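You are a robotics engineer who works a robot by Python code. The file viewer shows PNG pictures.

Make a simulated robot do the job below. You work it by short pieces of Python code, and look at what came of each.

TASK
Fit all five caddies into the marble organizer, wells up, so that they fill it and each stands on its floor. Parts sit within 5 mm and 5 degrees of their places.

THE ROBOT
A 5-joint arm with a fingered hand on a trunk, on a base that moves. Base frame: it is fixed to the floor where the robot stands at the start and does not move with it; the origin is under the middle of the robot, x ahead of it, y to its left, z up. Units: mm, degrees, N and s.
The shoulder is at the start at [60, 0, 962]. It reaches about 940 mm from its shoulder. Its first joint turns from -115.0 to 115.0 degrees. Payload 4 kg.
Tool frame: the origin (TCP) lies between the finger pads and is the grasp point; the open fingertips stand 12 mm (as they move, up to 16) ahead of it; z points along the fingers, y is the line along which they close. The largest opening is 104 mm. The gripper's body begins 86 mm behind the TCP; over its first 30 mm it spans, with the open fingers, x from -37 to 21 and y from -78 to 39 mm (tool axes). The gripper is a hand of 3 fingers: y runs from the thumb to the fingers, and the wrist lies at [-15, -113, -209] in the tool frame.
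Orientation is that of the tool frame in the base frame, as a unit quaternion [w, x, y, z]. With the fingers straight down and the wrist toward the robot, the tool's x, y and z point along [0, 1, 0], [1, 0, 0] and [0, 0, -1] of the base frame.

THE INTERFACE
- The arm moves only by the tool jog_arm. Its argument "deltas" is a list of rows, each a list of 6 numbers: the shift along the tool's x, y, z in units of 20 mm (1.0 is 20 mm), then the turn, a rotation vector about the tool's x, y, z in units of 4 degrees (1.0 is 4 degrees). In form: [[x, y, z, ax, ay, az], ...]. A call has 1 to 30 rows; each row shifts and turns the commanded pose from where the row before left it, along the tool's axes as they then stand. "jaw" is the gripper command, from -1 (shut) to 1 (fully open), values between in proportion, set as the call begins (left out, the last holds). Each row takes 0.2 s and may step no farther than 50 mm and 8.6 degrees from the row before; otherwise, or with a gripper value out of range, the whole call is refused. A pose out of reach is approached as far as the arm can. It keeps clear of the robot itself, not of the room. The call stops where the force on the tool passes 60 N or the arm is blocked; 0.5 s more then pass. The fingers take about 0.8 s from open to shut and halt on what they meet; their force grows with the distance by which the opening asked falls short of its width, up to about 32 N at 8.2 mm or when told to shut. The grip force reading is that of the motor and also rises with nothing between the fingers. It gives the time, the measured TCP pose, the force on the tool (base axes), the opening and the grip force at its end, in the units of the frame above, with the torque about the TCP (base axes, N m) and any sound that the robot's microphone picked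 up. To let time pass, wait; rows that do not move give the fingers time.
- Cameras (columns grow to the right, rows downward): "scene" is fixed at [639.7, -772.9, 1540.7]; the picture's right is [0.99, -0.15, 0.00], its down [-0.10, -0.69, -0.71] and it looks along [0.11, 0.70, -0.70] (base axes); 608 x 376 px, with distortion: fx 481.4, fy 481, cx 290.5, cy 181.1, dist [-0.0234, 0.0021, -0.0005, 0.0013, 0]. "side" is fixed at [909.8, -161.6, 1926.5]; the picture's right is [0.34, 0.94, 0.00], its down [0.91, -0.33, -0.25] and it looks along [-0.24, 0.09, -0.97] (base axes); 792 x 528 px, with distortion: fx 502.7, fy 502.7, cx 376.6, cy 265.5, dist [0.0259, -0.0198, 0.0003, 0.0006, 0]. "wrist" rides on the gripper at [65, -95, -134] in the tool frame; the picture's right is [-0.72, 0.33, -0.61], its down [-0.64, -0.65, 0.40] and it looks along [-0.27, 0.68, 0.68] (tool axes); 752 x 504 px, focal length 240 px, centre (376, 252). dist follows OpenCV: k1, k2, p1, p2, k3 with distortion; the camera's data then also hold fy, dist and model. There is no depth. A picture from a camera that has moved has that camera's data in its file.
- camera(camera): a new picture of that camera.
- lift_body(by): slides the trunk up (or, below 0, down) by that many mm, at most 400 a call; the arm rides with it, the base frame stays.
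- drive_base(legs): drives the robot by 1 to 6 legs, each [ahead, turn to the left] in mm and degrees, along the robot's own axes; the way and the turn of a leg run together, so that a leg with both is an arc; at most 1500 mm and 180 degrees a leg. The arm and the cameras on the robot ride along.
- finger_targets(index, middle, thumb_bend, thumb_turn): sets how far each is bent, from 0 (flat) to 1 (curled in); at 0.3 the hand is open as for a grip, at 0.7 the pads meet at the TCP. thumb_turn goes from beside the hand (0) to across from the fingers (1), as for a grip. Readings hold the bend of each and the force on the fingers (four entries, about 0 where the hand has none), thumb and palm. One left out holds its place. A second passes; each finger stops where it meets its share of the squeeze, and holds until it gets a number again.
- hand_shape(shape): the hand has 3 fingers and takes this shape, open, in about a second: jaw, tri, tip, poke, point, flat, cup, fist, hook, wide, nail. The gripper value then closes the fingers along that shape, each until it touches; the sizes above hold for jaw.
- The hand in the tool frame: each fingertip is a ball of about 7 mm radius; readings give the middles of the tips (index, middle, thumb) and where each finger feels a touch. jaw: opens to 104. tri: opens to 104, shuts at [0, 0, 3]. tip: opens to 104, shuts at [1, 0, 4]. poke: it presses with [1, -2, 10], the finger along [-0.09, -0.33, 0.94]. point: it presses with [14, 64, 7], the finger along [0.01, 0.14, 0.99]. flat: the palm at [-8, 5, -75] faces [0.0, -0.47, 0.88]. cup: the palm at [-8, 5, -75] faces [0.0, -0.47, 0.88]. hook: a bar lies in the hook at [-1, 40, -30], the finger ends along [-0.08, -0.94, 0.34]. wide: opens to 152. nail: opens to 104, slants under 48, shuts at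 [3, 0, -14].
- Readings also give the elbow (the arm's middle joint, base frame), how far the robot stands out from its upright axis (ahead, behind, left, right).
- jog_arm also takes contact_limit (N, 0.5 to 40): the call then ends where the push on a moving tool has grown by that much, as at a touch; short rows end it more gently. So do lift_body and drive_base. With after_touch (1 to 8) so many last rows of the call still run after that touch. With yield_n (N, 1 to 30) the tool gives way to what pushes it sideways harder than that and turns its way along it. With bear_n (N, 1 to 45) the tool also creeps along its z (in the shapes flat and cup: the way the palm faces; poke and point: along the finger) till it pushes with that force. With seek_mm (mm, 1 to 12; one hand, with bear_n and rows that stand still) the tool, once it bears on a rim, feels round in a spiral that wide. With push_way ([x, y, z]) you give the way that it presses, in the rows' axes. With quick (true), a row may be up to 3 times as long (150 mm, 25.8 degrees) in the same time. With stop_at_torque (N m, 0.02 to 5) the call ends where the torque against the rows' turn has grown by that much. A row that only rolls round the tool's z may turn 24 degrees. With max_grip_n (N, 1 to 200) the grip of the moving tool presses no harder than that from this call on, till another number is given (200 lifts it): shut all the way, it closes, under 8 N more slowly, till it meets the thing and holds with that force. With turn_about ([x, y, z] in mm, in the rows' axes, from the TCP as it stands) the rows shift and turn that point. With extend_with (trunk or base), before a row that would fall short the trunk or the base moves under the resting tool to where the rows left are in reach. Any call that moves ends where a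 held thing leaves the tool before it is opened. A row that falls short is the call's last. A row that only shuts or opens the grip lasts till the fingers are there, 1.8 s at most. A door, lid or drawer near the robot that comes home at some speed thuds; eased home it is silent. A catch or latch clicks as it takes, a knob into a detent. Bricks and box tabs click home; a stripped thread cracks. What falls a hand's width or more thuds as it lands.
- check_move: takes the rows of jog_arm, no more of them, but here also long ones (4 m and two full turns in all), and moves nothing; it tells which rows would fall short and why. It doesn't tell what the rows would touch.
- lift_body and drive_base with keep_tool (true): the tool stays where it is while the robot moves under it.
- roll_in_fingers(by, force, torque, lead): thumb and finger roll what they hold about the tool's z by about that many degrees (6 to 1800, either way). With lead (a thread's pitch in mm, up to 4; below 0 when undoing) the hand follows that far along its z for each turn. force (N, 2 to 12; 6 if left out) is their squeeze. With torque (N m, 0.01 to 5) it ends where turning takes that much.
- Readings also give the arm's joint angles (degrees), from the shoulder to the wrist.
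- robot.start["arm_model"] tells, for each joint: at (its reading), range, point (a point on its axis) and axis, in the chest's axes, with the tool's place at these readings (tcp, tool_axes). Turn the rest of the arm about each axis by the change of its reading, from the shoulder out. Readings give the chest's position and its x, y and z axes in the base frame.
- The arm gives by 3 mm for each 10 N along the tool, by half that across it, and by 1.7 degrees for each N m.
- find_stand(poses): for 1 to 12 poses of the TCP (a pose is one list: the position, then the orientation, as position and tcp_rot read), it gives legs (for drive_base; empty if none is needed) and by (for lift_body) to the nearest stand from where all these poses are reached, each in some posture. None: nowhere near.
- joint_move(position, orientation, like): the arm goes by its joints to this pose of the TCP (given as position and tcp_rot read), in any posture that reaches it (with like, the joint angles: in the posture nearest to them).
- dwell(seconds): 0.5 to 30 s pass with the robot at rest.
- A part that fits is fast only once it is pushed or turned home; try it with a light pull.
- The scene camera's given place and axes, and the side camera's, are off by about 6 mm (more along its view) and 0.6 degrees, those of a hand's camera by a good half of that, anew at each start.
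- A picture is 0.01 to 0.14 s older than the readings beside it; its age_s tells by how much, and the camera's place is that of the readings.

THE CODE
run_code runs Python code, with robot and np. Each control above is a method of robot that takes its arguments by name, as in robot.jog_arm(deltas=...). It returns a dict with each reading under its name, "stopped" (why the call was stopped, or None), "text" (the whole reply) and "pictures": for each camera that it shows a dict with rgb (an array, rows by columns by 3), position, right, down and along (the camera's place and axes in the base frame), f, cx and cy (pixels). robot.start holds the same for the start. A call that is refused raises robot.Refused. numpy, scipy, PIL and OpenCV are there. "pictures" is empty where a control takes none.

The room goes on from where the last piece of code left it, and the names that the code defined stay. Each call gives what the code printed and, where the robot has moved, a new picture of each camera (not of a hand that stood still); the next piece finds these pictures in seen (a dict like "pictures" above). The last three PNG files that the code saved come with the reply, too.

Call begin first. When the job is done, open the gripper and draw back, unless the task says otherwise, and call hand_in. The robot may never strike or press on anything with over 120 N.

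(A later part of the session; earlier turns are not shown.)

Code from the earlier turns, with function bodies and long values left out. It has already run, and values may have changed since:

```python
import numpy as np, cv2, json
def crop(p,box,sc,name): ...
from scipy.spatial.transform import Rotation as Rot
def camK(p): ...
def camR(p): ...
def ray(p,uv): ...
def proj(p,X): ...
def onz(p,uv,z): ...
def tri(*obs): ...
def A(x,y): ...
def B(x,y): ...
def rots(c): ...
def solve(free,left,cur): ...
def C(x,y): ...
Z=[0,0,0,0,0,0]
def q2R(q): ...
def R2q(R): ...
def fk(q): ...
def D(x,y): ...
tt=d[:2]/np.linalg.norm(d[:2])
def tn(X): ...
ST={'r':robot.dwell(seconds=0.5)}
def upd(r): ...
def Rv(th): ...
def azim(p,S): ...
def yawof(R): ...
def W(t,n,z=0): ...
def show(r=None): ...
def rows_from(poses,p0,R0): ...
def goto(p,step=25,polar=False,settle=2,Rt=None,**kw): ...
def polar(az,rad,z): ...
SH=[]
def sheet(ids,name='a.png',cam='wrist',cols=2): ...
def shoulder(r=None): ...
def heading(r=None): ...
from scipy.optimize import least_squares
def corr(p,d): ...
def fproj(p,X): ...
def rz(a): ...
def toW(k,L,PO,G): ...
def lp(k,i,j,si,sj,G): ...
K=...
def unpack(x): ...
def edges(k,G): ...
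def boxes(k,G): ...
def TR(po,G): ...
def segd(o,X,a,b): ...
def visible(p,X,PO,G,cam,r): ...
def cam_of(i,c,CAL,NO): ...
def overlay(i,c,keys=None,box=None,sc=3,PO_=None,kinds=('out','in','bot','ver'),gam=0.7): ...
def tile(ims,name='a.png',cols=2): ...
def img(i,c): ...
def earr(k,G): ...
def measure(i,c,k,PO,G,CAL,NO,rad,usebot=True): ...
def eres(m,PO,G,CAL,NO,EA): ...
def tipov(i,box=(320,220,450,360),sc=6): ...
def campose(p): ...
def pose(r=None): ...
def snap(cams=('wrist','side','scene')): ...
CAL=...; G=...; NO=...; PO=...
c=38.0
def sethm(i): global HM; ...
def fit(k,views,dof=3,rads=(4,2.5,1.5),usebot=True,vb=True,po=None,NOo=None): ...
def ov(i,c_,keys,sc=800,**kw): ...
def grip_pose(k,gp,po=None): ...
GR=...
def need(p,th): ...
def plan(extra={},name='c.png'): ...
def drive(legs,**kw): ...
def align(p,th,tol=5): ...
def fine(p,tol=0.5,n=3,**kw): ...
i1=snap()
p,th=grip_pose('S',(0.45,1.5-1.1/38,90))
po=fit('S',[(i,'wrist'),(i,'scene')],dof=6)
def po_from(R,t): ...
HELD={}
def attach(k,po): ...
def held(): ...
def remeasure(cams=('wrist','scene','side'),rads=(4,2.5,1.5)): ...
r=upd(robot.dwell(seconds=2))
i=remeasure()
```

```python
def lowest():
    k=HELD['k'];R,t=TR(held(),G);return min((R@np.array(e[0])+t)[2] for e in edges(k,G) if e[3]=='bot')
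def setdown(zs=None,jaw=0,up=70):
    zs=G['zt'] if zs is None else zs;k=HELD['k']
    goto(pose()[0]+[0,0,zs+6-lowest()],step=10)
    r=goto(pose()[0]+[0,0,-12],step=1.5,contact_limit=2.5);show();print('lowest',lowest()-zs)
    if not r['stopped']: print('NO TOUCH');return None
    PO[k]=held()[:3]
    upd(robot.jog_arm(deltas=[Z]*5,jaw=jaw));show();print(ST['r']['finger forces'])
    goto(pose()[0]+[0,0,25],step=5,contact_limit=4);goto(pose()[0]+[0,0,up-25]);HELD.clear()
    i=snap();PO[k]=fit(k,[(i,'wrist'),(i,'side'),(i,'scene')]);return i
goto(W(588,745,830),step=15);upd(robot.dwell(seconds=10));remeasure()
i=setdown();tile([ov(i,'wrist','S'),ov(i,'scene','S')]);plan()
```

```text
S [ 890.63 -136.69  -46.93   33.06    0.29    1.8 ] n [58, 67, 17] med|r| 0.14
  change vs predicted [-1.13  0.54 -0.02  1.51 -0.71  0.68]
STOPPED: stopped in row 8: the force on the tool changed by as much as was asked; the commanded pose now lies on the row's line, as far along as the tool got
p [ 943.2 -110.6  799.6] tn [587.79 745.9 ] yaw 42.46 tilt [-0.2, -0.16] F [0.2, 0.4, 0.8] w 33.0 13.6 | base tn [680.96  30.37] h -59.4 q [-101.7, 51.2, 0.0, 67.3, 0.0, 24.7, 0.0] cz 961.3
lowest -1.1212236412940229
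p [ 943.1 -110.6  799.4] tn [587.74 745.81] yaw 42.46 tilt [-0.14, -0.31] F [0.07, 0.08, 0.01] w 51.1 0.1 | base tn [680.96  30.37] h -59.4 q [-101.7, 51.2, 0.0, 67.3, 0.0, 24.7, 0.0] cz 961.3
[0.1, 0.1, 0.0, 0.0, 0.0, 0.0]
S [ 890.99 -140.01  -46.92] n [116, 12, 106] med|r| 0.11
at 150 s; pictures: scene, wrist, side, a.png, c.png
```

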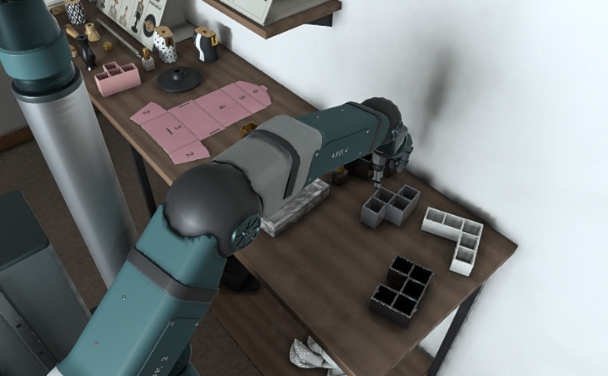

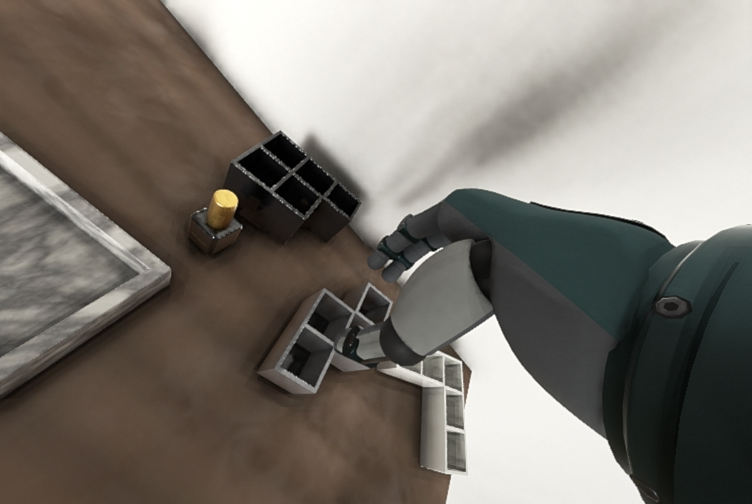

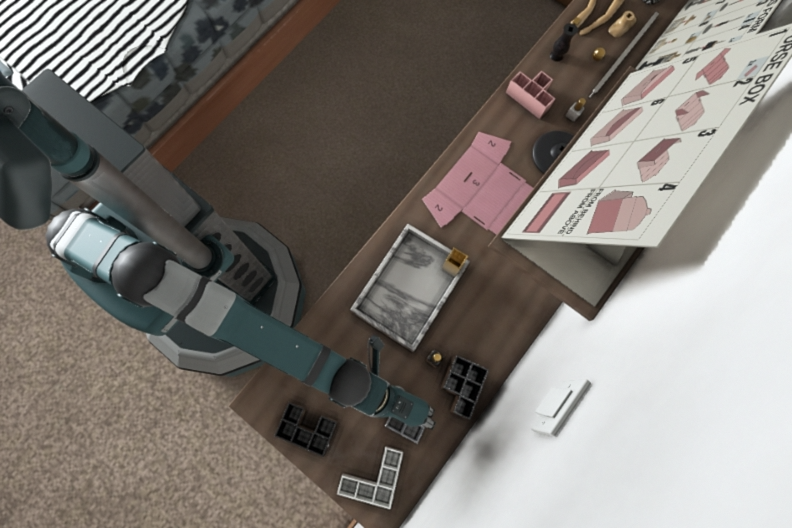

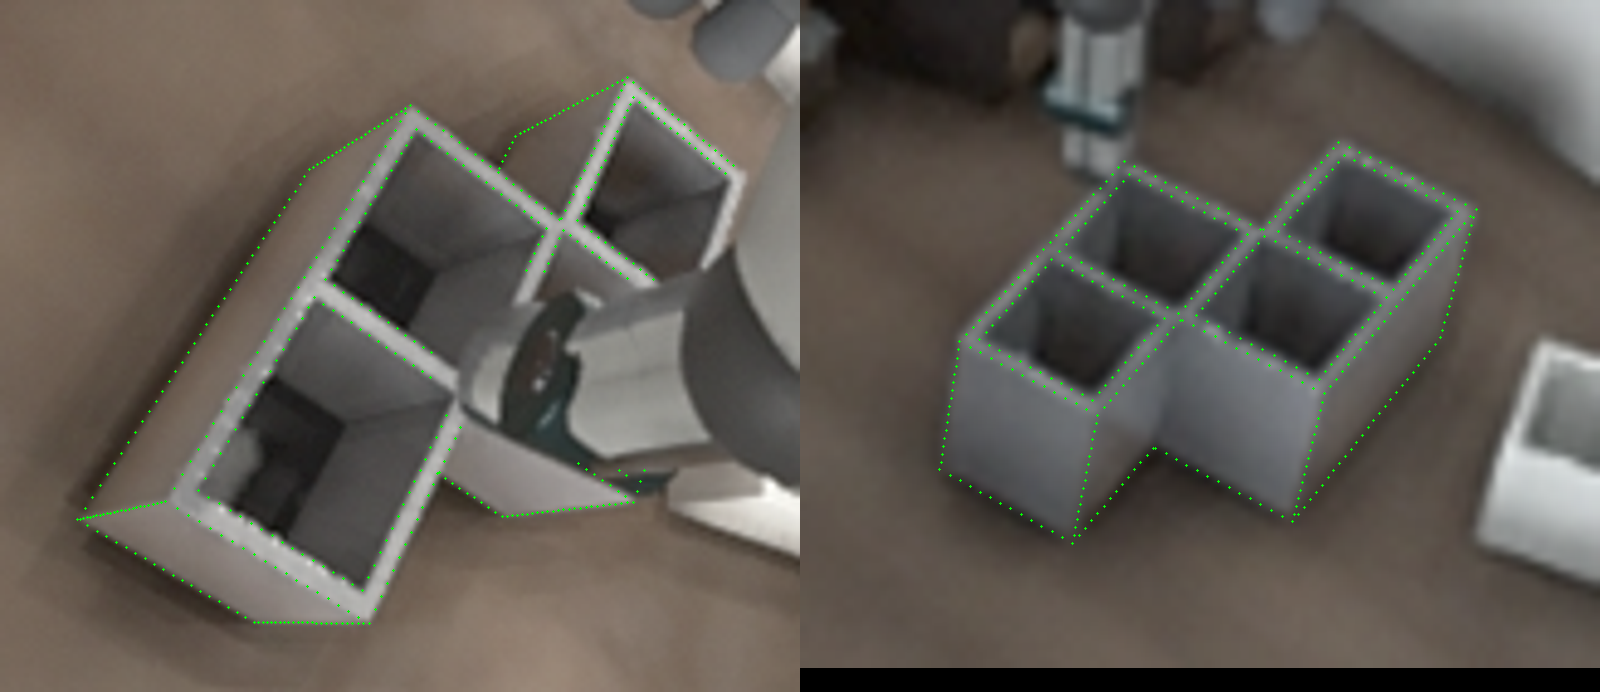

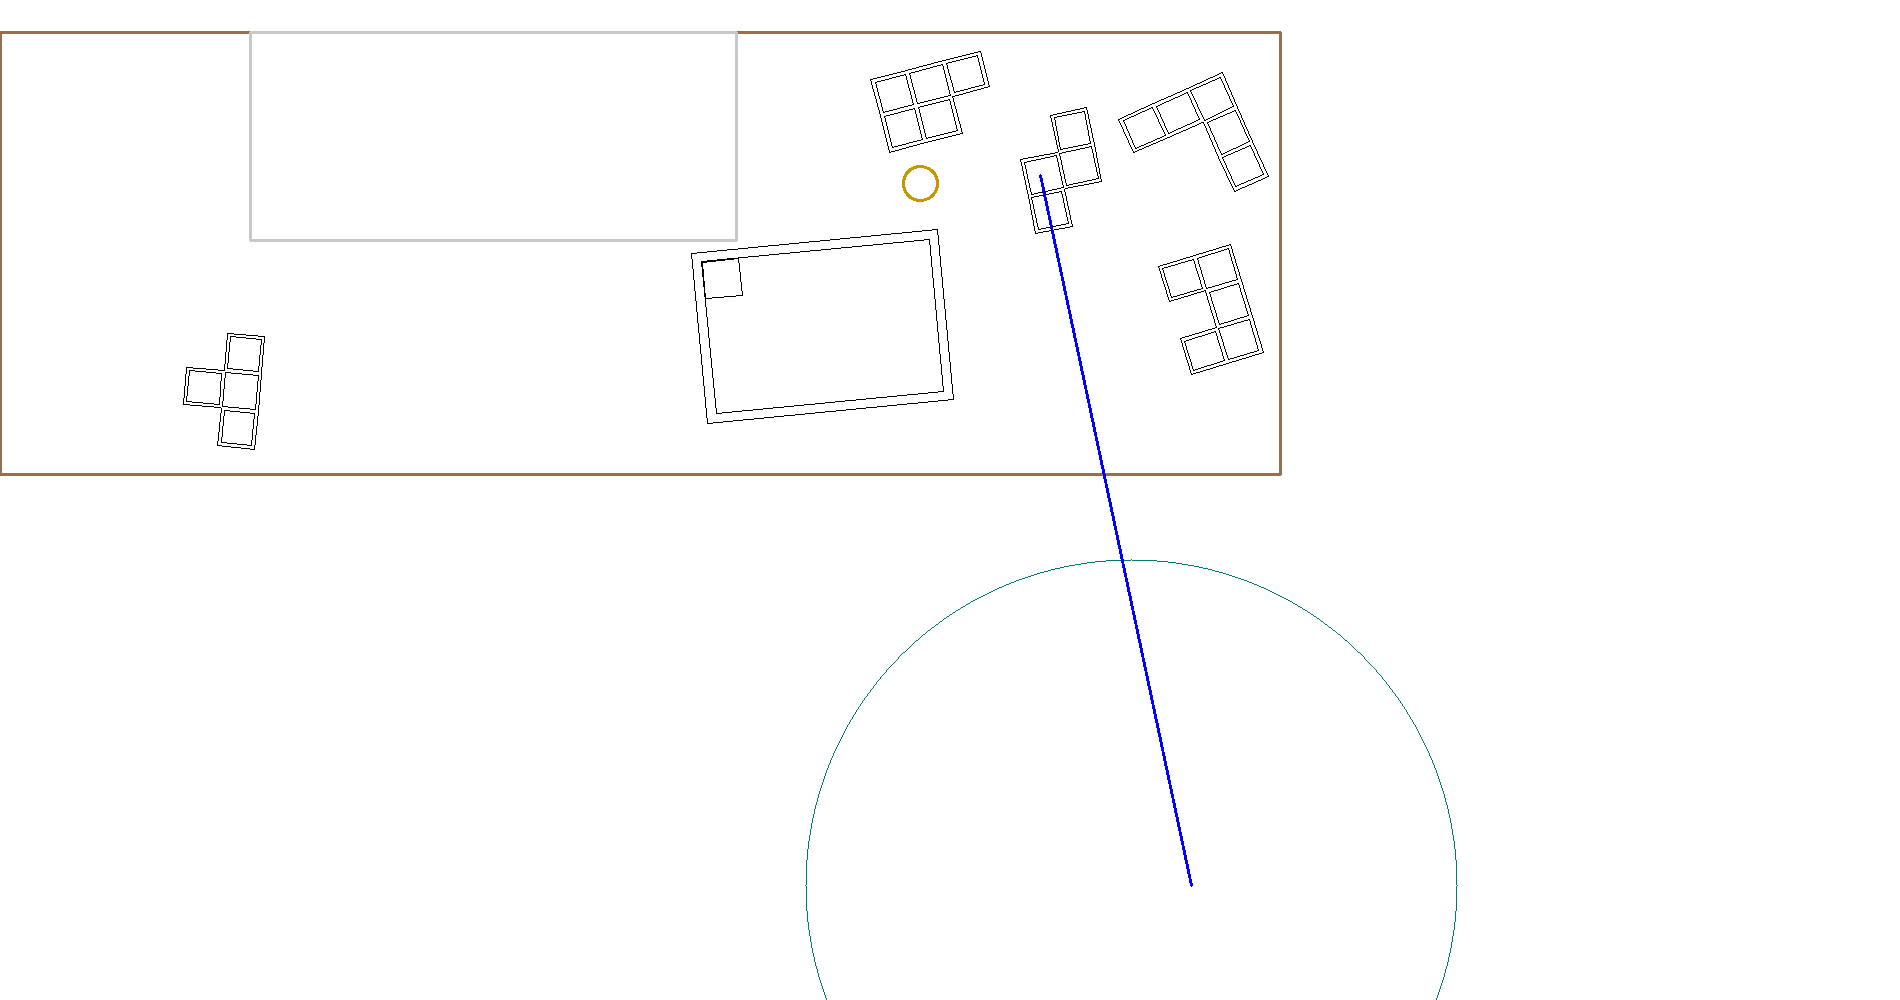

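```python
T0,RR,N0=800.,450.,45.
def track(s_):
    if s_<=0: return np.array([T0+s_,N0]),0.
    b=s_/RR;return np.array([T0+RR*np.sin(b),N0+RR-RR*np.cos(b)]),np.degrees(b)
HT=np.degrees(np.arctan2(tt[1],tt[0]))
def where():
    q=tn(ST['r']['chest position']);b=heading()-HT
    if q[0]<=T0: return q[0]-T0,q[1]-N0,b
    d=q-[T0,N0+RR];a=np.arctan2(d[0],-d[1]);return a*RR,RR-np.linalg.norm(d),b-np.degrees(a)
def s_for(p,th):
    best=None
    for s_ in np.arange(-1300,620,2.):
        q,b=track(s_);S=W(*(q+60*np.array([np.cos(np.radians(b)),np.sin(np.radians(b))])));e=abs(np.degrees(azim(p,S))-th)
        if best is None or e<best[0]: best=(e,s_,np.linalg.norm((p-S)[:2]),-(th-HT-b))
    print('track s %.0f radius %.0f q1 %.0f err %.1f'%(best[1],best[2],best[3],best[0]));return best[1]
def safe_hold(p):
    S=shoulder();a=(np.degrees(azim(p,S))-heading()+180)%360-180
    if a>109:
        rr=np.linalg.norm((p-S)[:2]);return polar(heading()+109+np.degrees(np.arcsin(15/rr)),rr,p[2])
    return p
def track_to(s1,hold=None,leg=200):
    for _ in range(20):
        s0,lat,he=where();ds=s1-s0
        if abs(ds)<12: break
        n=np.ceil(abs(ds)/leg);d=ds/n
        if s0*(s0+d)<0 and abs(s0)>40 and abs(s0+d)>40: d=-s0
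        want=-np.sign(d)*np.clip(lat/8.,-4,4)*(0 if abs(s1-s0-d)<12 else 1)
        turn=track(s0+d)[1]-track(s0)[1]-he+want
        if hold is not None:
            pre=hold-(W(d/2,0) if s0+d/2<0 else 0);goto(safe_hold(pre),step=20)
        r=drive([[d,turn]])
        if r['stopped']: print(r['text']);return False
    if hold is not None: goto(safe_hold(hold),step=20)
    print('at',np.round(where(),1));return True
def approach(k,gp,jaw=0):
    p,th=grip_pose(k,gp);align(p,th,tol=8)
    goto([p[0],p[1],max(pose()[0][2],p[2]+70)],jaw=jaw);goto(p+[0,0,70]);i1=snap()
    PO[k]=fit(k,[(i1,'wrist'),(i1,'side'),(i1,'scene')]);p,th=grip_pose(k,gp)
    goto(p+[0,0,20],step=15);fine(p+[0,0,20],n=2);show();print('yaw wanted',th);return snap()
goto(W(640,580,900))
gp=GR['V'][0];p,th=grip_pose('V',gp);s1=s_for(p,th)
if track_to(s1,hold=W(640,580,900),leg=150):
    i=approach('V',gp);tile([ov(i,'wrist','V'),ov(i,'scene','V')]);plan()
```

```text
track s 206 radius 762 q1 -88 err 0.1
at [204.   -5.4   0.4]
align rest [  2.8 767. ]
V [ 968.38 -245.37  -34.44] n [157, 21] med|r| 0.24
p [1069.7 -199.6  817.4] tn [729.83 807.12] yaw 55.31 tilt [0.14, 0.08] F [0.2, -0.12, 0.17] w 51.1 0.2 | base tn [1002.85   82.55] h -32.2 q [-87.5, 57.8, 0.0, 52.0, 0.0, 33.1, 0.3] cz 961.3
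yaw wanted 55.563527878746356
at 166 s; pictures: scene, wrist, side, a.png, c.png
```

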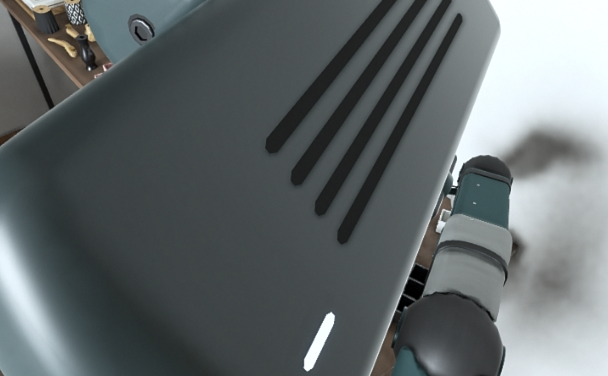

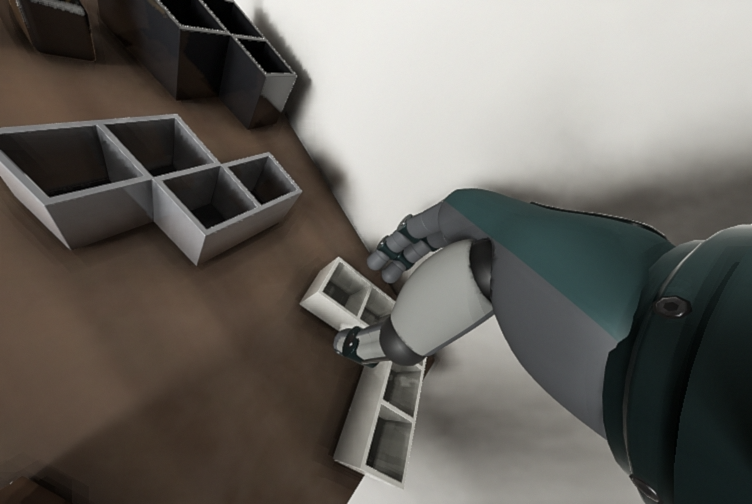

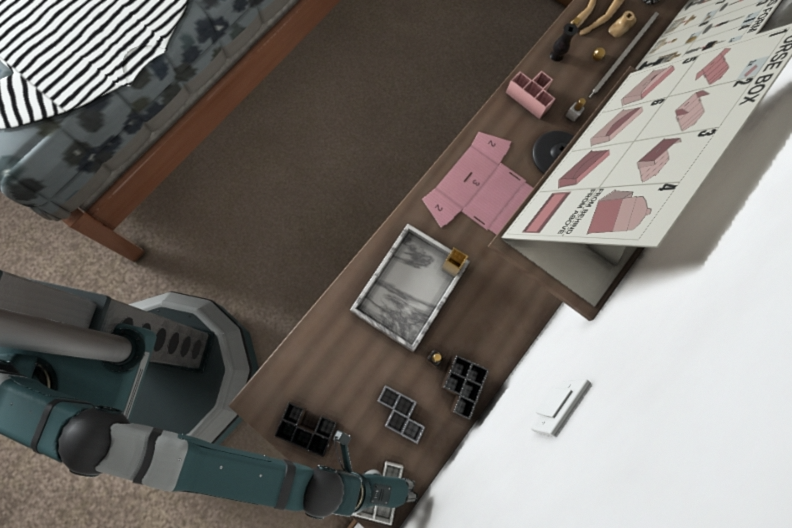

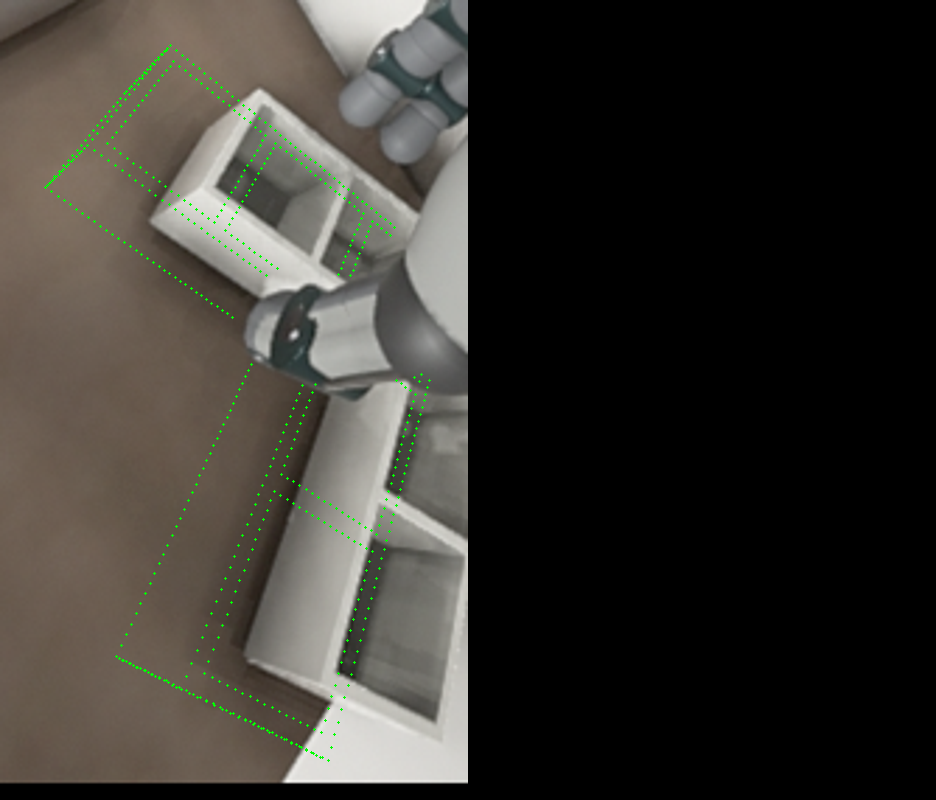

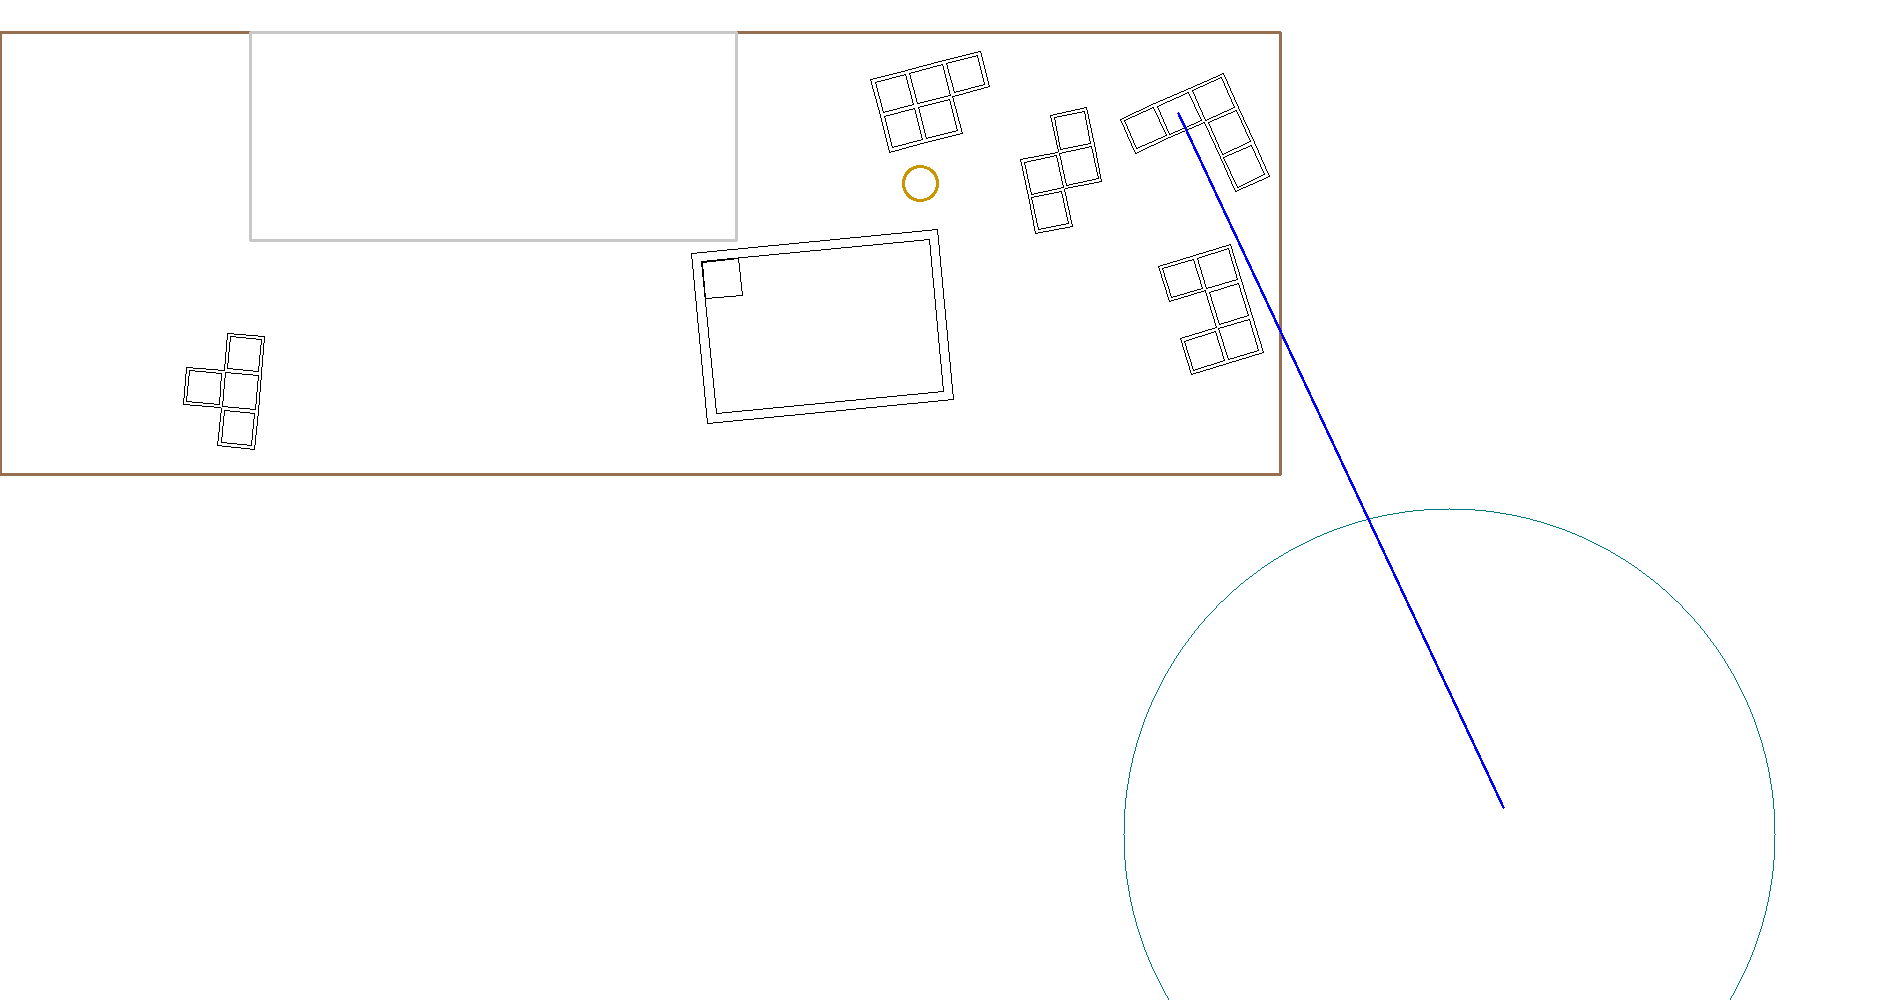

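```python
print(i,len(SH))
for j in range(i-3,i+1): print(j,SH[j]['r']['time'],pose(SH[j]['r'])[0],SH[j]['r']['contact_force'],SH[j]['r']['finger forces'])
print(ST['r']['text'])
tile([overlay(j,'side','VSU',box=(260,370,460,528),sc=4,kinds=('out',)) for j in (i-2,i-1,i)],'a.png',cols=3)
sethm(i);tile([overlay(j,'wrist','VSUP',box=(0,0,500,504),sc=1.8,kinds=('out',)) for j in (i-1,i)],'b.png')
```

```text
23 24
20 141.1 [ 943.05 -110.25  831.54] [-1.0, 0.0, -0.8] [8.2, 4.7, 0.1, 0.0, 13.1, 0.1]
21 149.8 [ 942.87 -113.42  868.53] [-0.5, 0.4, 0.2] [0.0, 0.0, 0.1, 0.0, 0.0, 0.1]
22 162.8 [1068.44 -199.12  865.29] [-0.1, 0.0, -0.6] [0.0, 0.1, 0.0, 0.1, 0.0, 0.0]
23 165.5 [1068.29 -199.32  817.06] [-0.1, 0.7, -1.2] [0.0, 0.1, 0.0, 0.0, 0.0, 0.0]
time: 165.5
position: [1069.7, -199.6, 817.4]
tcp_rot: [-0.001, 0.298, 0.954, 0.001]
contact_force: [-0.1, 0.7, -1.2]
mean force: [0.2, -0.12, 0.17]
torque: [-0.01, 0.01, 0.0]
grip_width: 51.1
grasp_force: 0.2
shape: jaw
bend: [0.5, 0.5, 0.5, 1.0]
finger forces: [0.0, 0.1, 0.0, 0.0, 0.0, 0.0]
fingertips: [[6.0, 33.6, 4.3], [-10.4, 33.2, 4.8], [-0.4, -33.8, 3.0]]
joint angles: [-87.5, 57.8, 0.0, 52.0, 0.0, 33.1, 0.3]
elbow: [821.4, -587.5, 1111.7]
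joints allow a turn about the tool's z of: [0.0, 0.0]
trunk travel left (down, up): [-475.0, 515.0]
robot x, y, heading: [595.1, -811.4, -32.2]
stands out: [286.0, 286.0, 834.0, 326.0]
chest position: [596.0, -806.8, 961.3]
chest axes: [[0.8474, -0.531, 0.0], [0.531, 0.8474, -0.0003], [0.0002, 0.0003, 1.0]]
at 166 s; pictures: b.png
```

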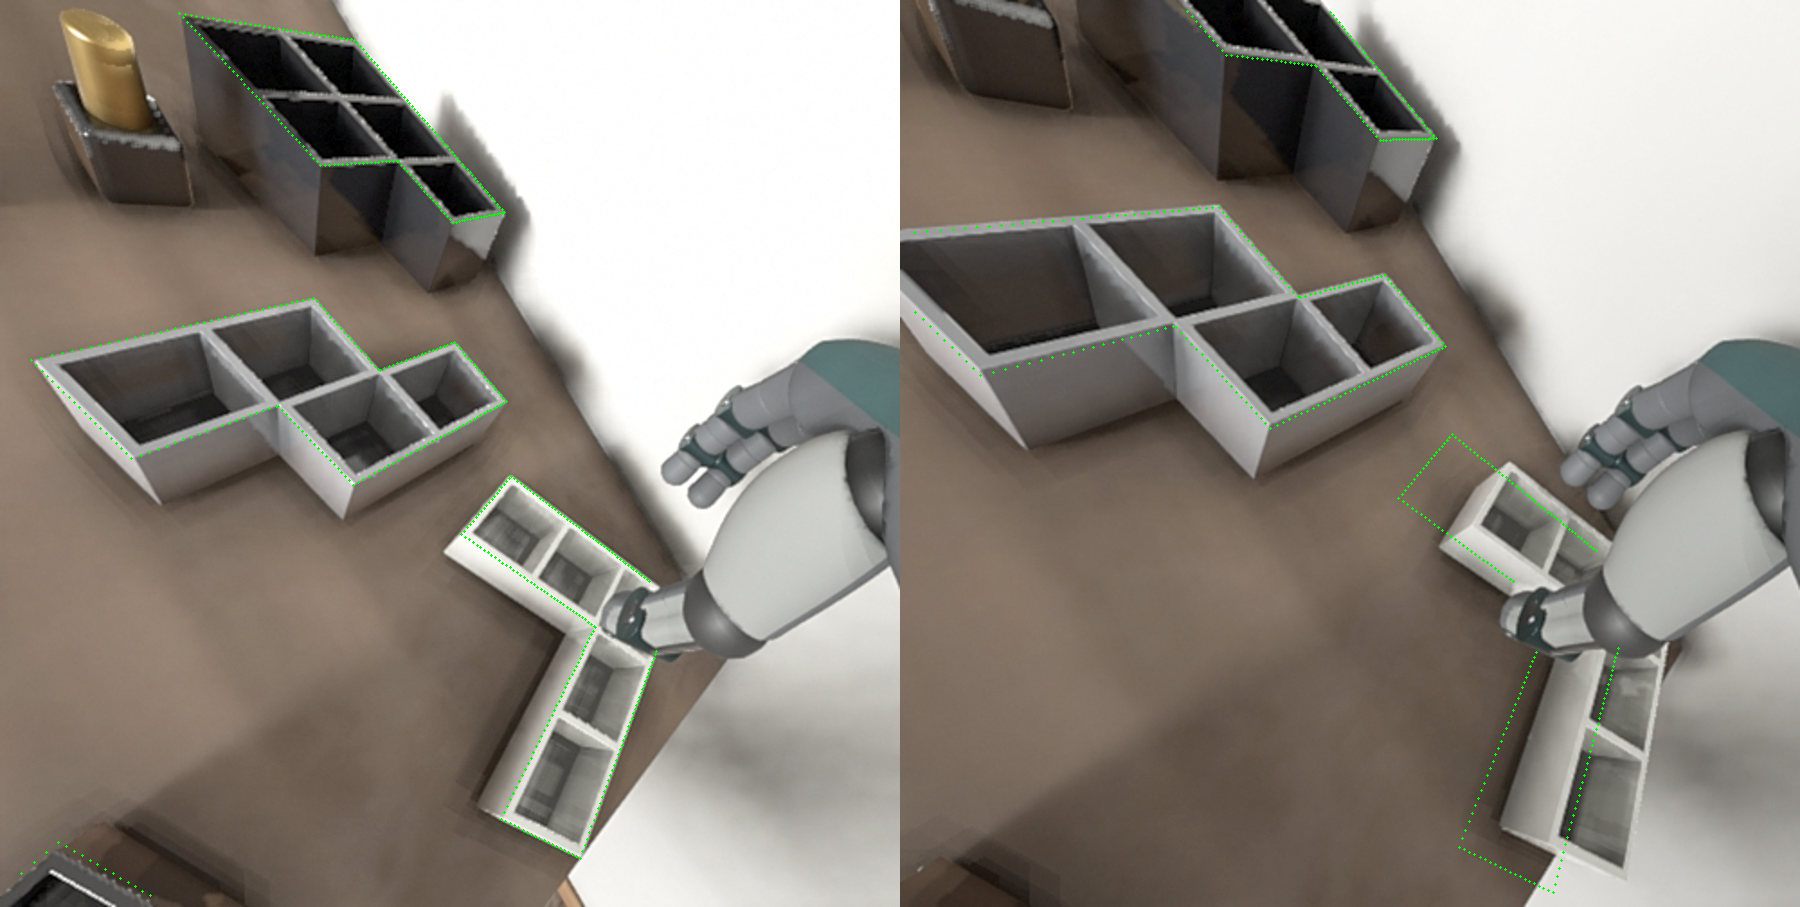

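```python
def ptfit(k,ob,po=None):
    def f(x):
        P2=dict(PO);P2[k]=list(x);return np.concatenate([fproj(cam_of(i_,c_,CAL,NO),toW(k,lp(*kk,G),P2,G))[0]-uv for i_,c_,kk,uv in ob])
    so=least_squares(f,(po or PO[k])[:3]);print(so.x,np.abs(so.fun).max());return list(so.x)
old=list(PO['V'])
PO['V']=ptfit('V',[(23,'wrist',K['V1'],(338,257)),(23,'wrist',K['V4'],(403,487)),(23,'wrist',K['V5'],(366,466))])
upd(robot.dwell(seconds=1));i=snap()
a=fit('V',[(23,'wrist')]);PO['V']=fit('V',[(i,'wrist')]);fit('V',[(i,'wrist')],dof=6)
for k in 'SUPO': print(np.round(PO[k],1),end=' -> ');fit(k,[(i,'side')])
print('COM',tn(toW('V',[1.9*c,1.9*c,0],PO,G)[0]),'old',tn(toW('V',[1.9*c,1.9*c,0],{'V':old},G)[0]))
tile([ov(i,'wrist','V'),overlay(i,'side','VSU',box=(260,370,460,528),sc=4,kinds=('out',))]);plan({'Vo':old})
```

```text
[ 999.51 -256.62  -32.19] 3.415087199303855
V [ 997.34 -255.79  -33.15] n [118] med|r| 0.22
V [ 997.37 -255.78  -33.18] n [118] med|r| 0.20
V [ 997.06 -255.71  -33.13    0.06    0.28   -0.33] n [122] med|r| 0.13
[ 891.  -140.   -46.9] -> S [ 890.96 -139.26  -47.02] n [89] med|r| 0.23
[ 852.2 -346.3  -41.6] -> U [ 851.96 -346.44  -41.54] n [72] med|r| 0.07
[883.7  27.3 -43.9] -> P [883.36  27.29 -43.82] n [90] med|r| 0.11
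[571.3  38.2 -52.9] -> O [571.36  38.17 -52.91] n [166] med|r| 0.13
COM [774.32 812.2 ] old [752.39 792.17]
at 167 s; pictures: scene, wrist, side, a.png, c.png
```

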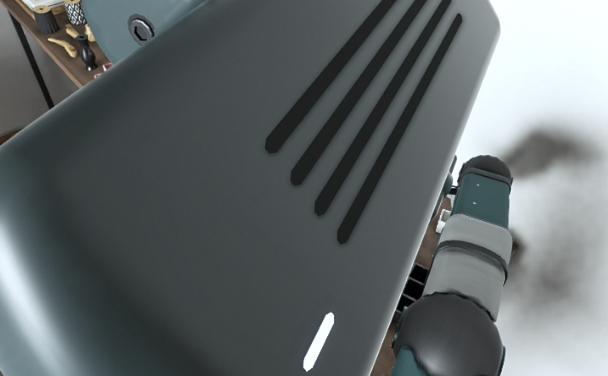

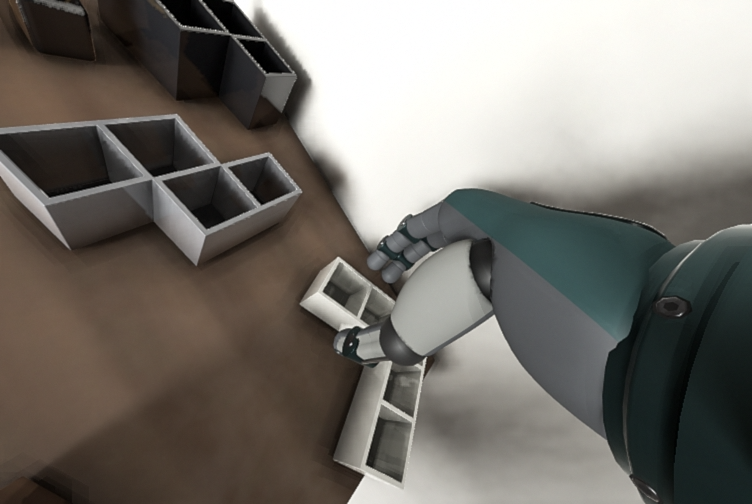

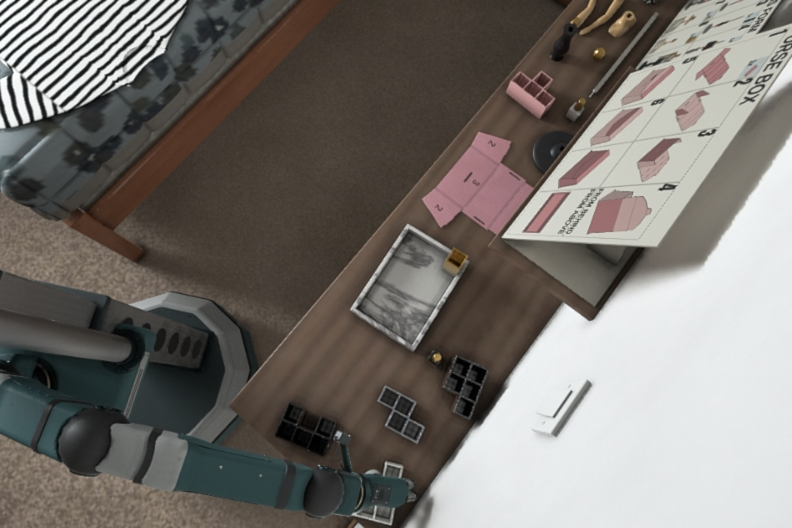

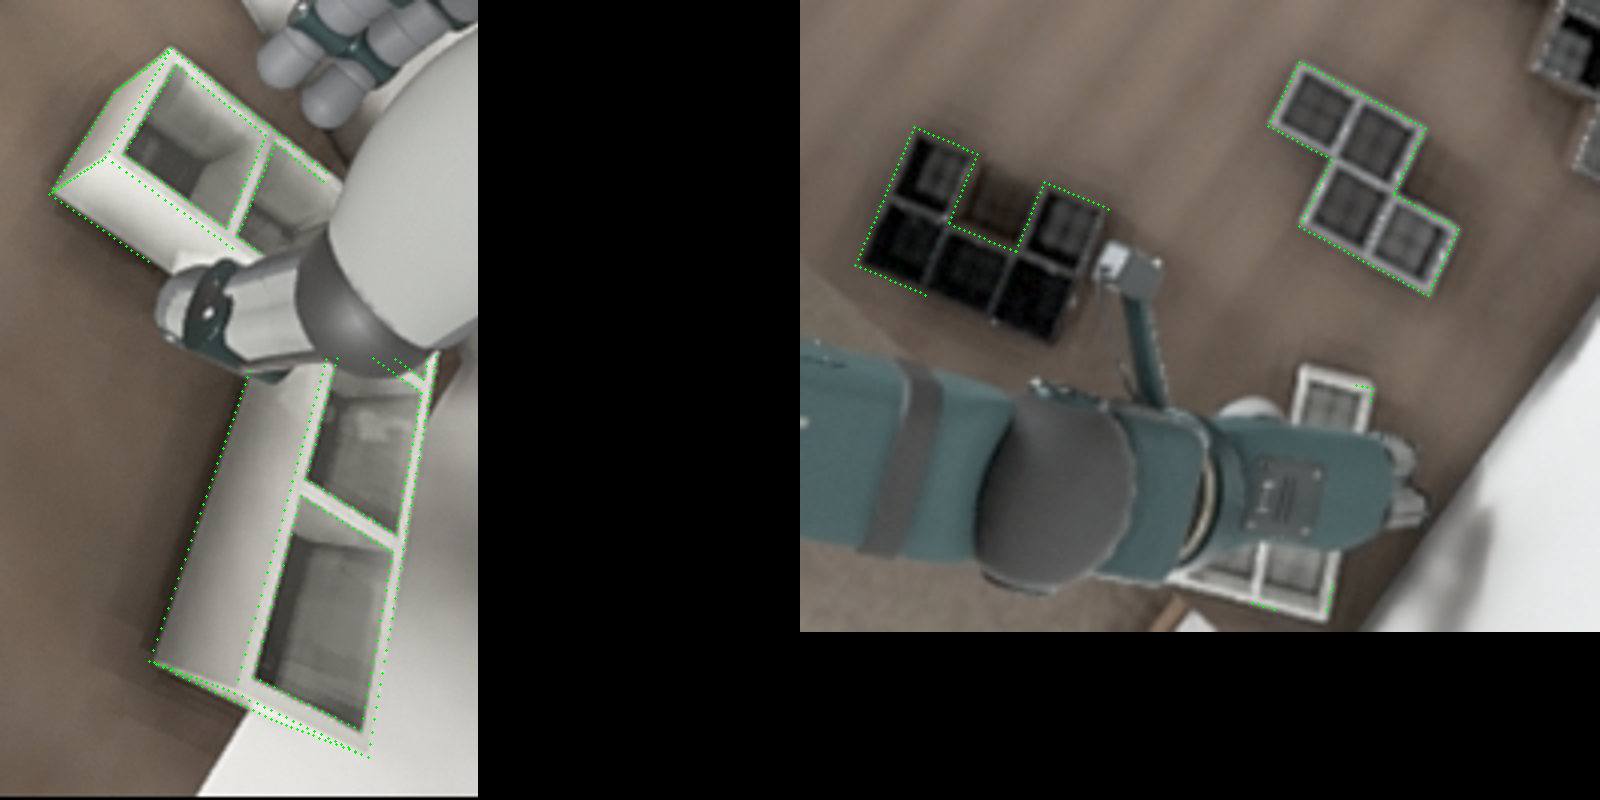

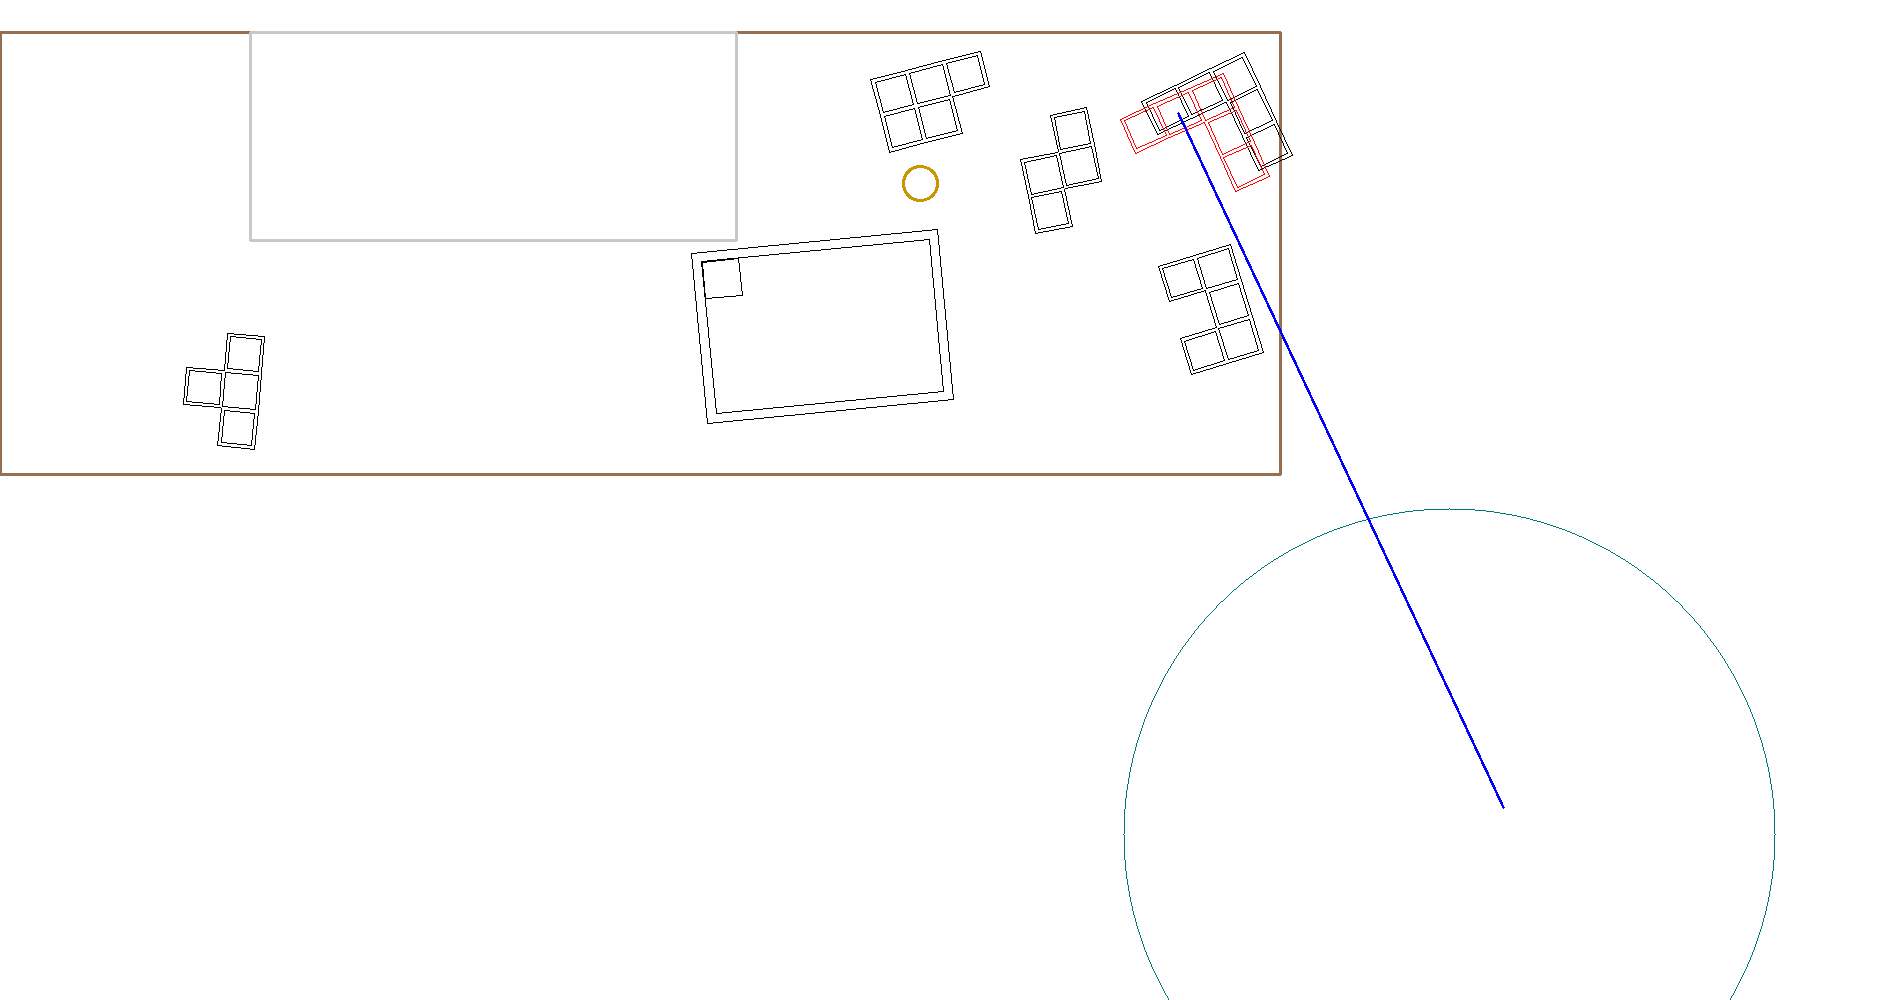

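```python
def upd(r):
    if 'position' in r:
        ST['r']={k:v for k,v in r.items() if k!='pictures'}
        pw=r['pictures'].get('wrist') if r.get('pictures') else None
        ST['r']['cp']=campose(pw or robot.camera(camera='wrist')['pictures']['wrist'])
    if r.get('stopped'): print('STOPPED:',r['stopped'][:110])
    return r
p_=cam_of(23,'wrist',CAL,NO)
print('table back edge',[tn(onz(p_,uv,G['zt'])) for uv in [(290,122),(325,185),(362,250)]])
goto(pose()[0]+[0,0,50]);goto(W(740,770,870))
upd(robot.hand_shape(shape='tip'));upd(robot.jog_arm(deltas=[Z]*5,jaw=-0.72));print(ST['r']['fingertips'],ST['r']['stands out'])
gp=(1.6,2+2.1/38,90);p,th=grip_pose('V',gp);print(tn(p),need(p,th))
def approach(k,gp,jaw=None,cams=('wrist',)):
    p,th=grip_pose(k,gp);align(p,th,tol=8)
    goto([p[0],p[1],max(pose()[0][2],p[2]+70)],**({} if jaw is None else dict(jaw=jaw)));goto(p+[0,0,70]);i1=snap()
    PO[k]=fit(k,[(i1,c_) for c_ in cams]);p,th=grip_pose(k,gp)
    goto(p+[0,0,22],step=15);fine(p+[0,0,22],n=2);show();print('yaw wanted',th,'stands out',ST['r']['stands out']);i=snap();fit(k,[(i,'wrist')]);return i
i=approach('V',gp);tile([ov(i,'wrist','V'),overlay(i,'side','VSU',box=(260,370,460,528),sc=4,kinds=('out',))])
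```

```text
table back edge [array([524.99, 889.27]), array([609.54, 883.6 ]), array([693.13, 879.17])]
[[0.9, 14.8, 3.8], [-9.0, -4.0, -47.4], [-0.6, -15.5, 3.9]] [286.0, 286.0, 773.0, 326.0]
[761.49 812.67] (np.float64(50.39942833786988), np.float64(756.8637024179661))
align rest [ -2.1 757.8]
V [ 997.47 -256.17  -33.32] n [152] med|r| 0.16
p [1092.61 -223.5   816.63] tn [762.18 814.14] yaw 56.58 tilt [0.04, 0.38] F [0.01, 0.07, 0.0] w 15.1 0.1 | base tn [1045.47  111.07] h -32.1 q [-88.9, 55.7, 0.0, 56.1, 0.0, 30.8, 0.0] cz 962.3
yaw wanted 56.68294564921345 stands out [286.0, 286.0, 802.0, 326.0]
V [ 997.29 -255.43  -33.22] n [126] med|r| 0.17
at 179 s; pictures: scene, wrist, side, a.png
```

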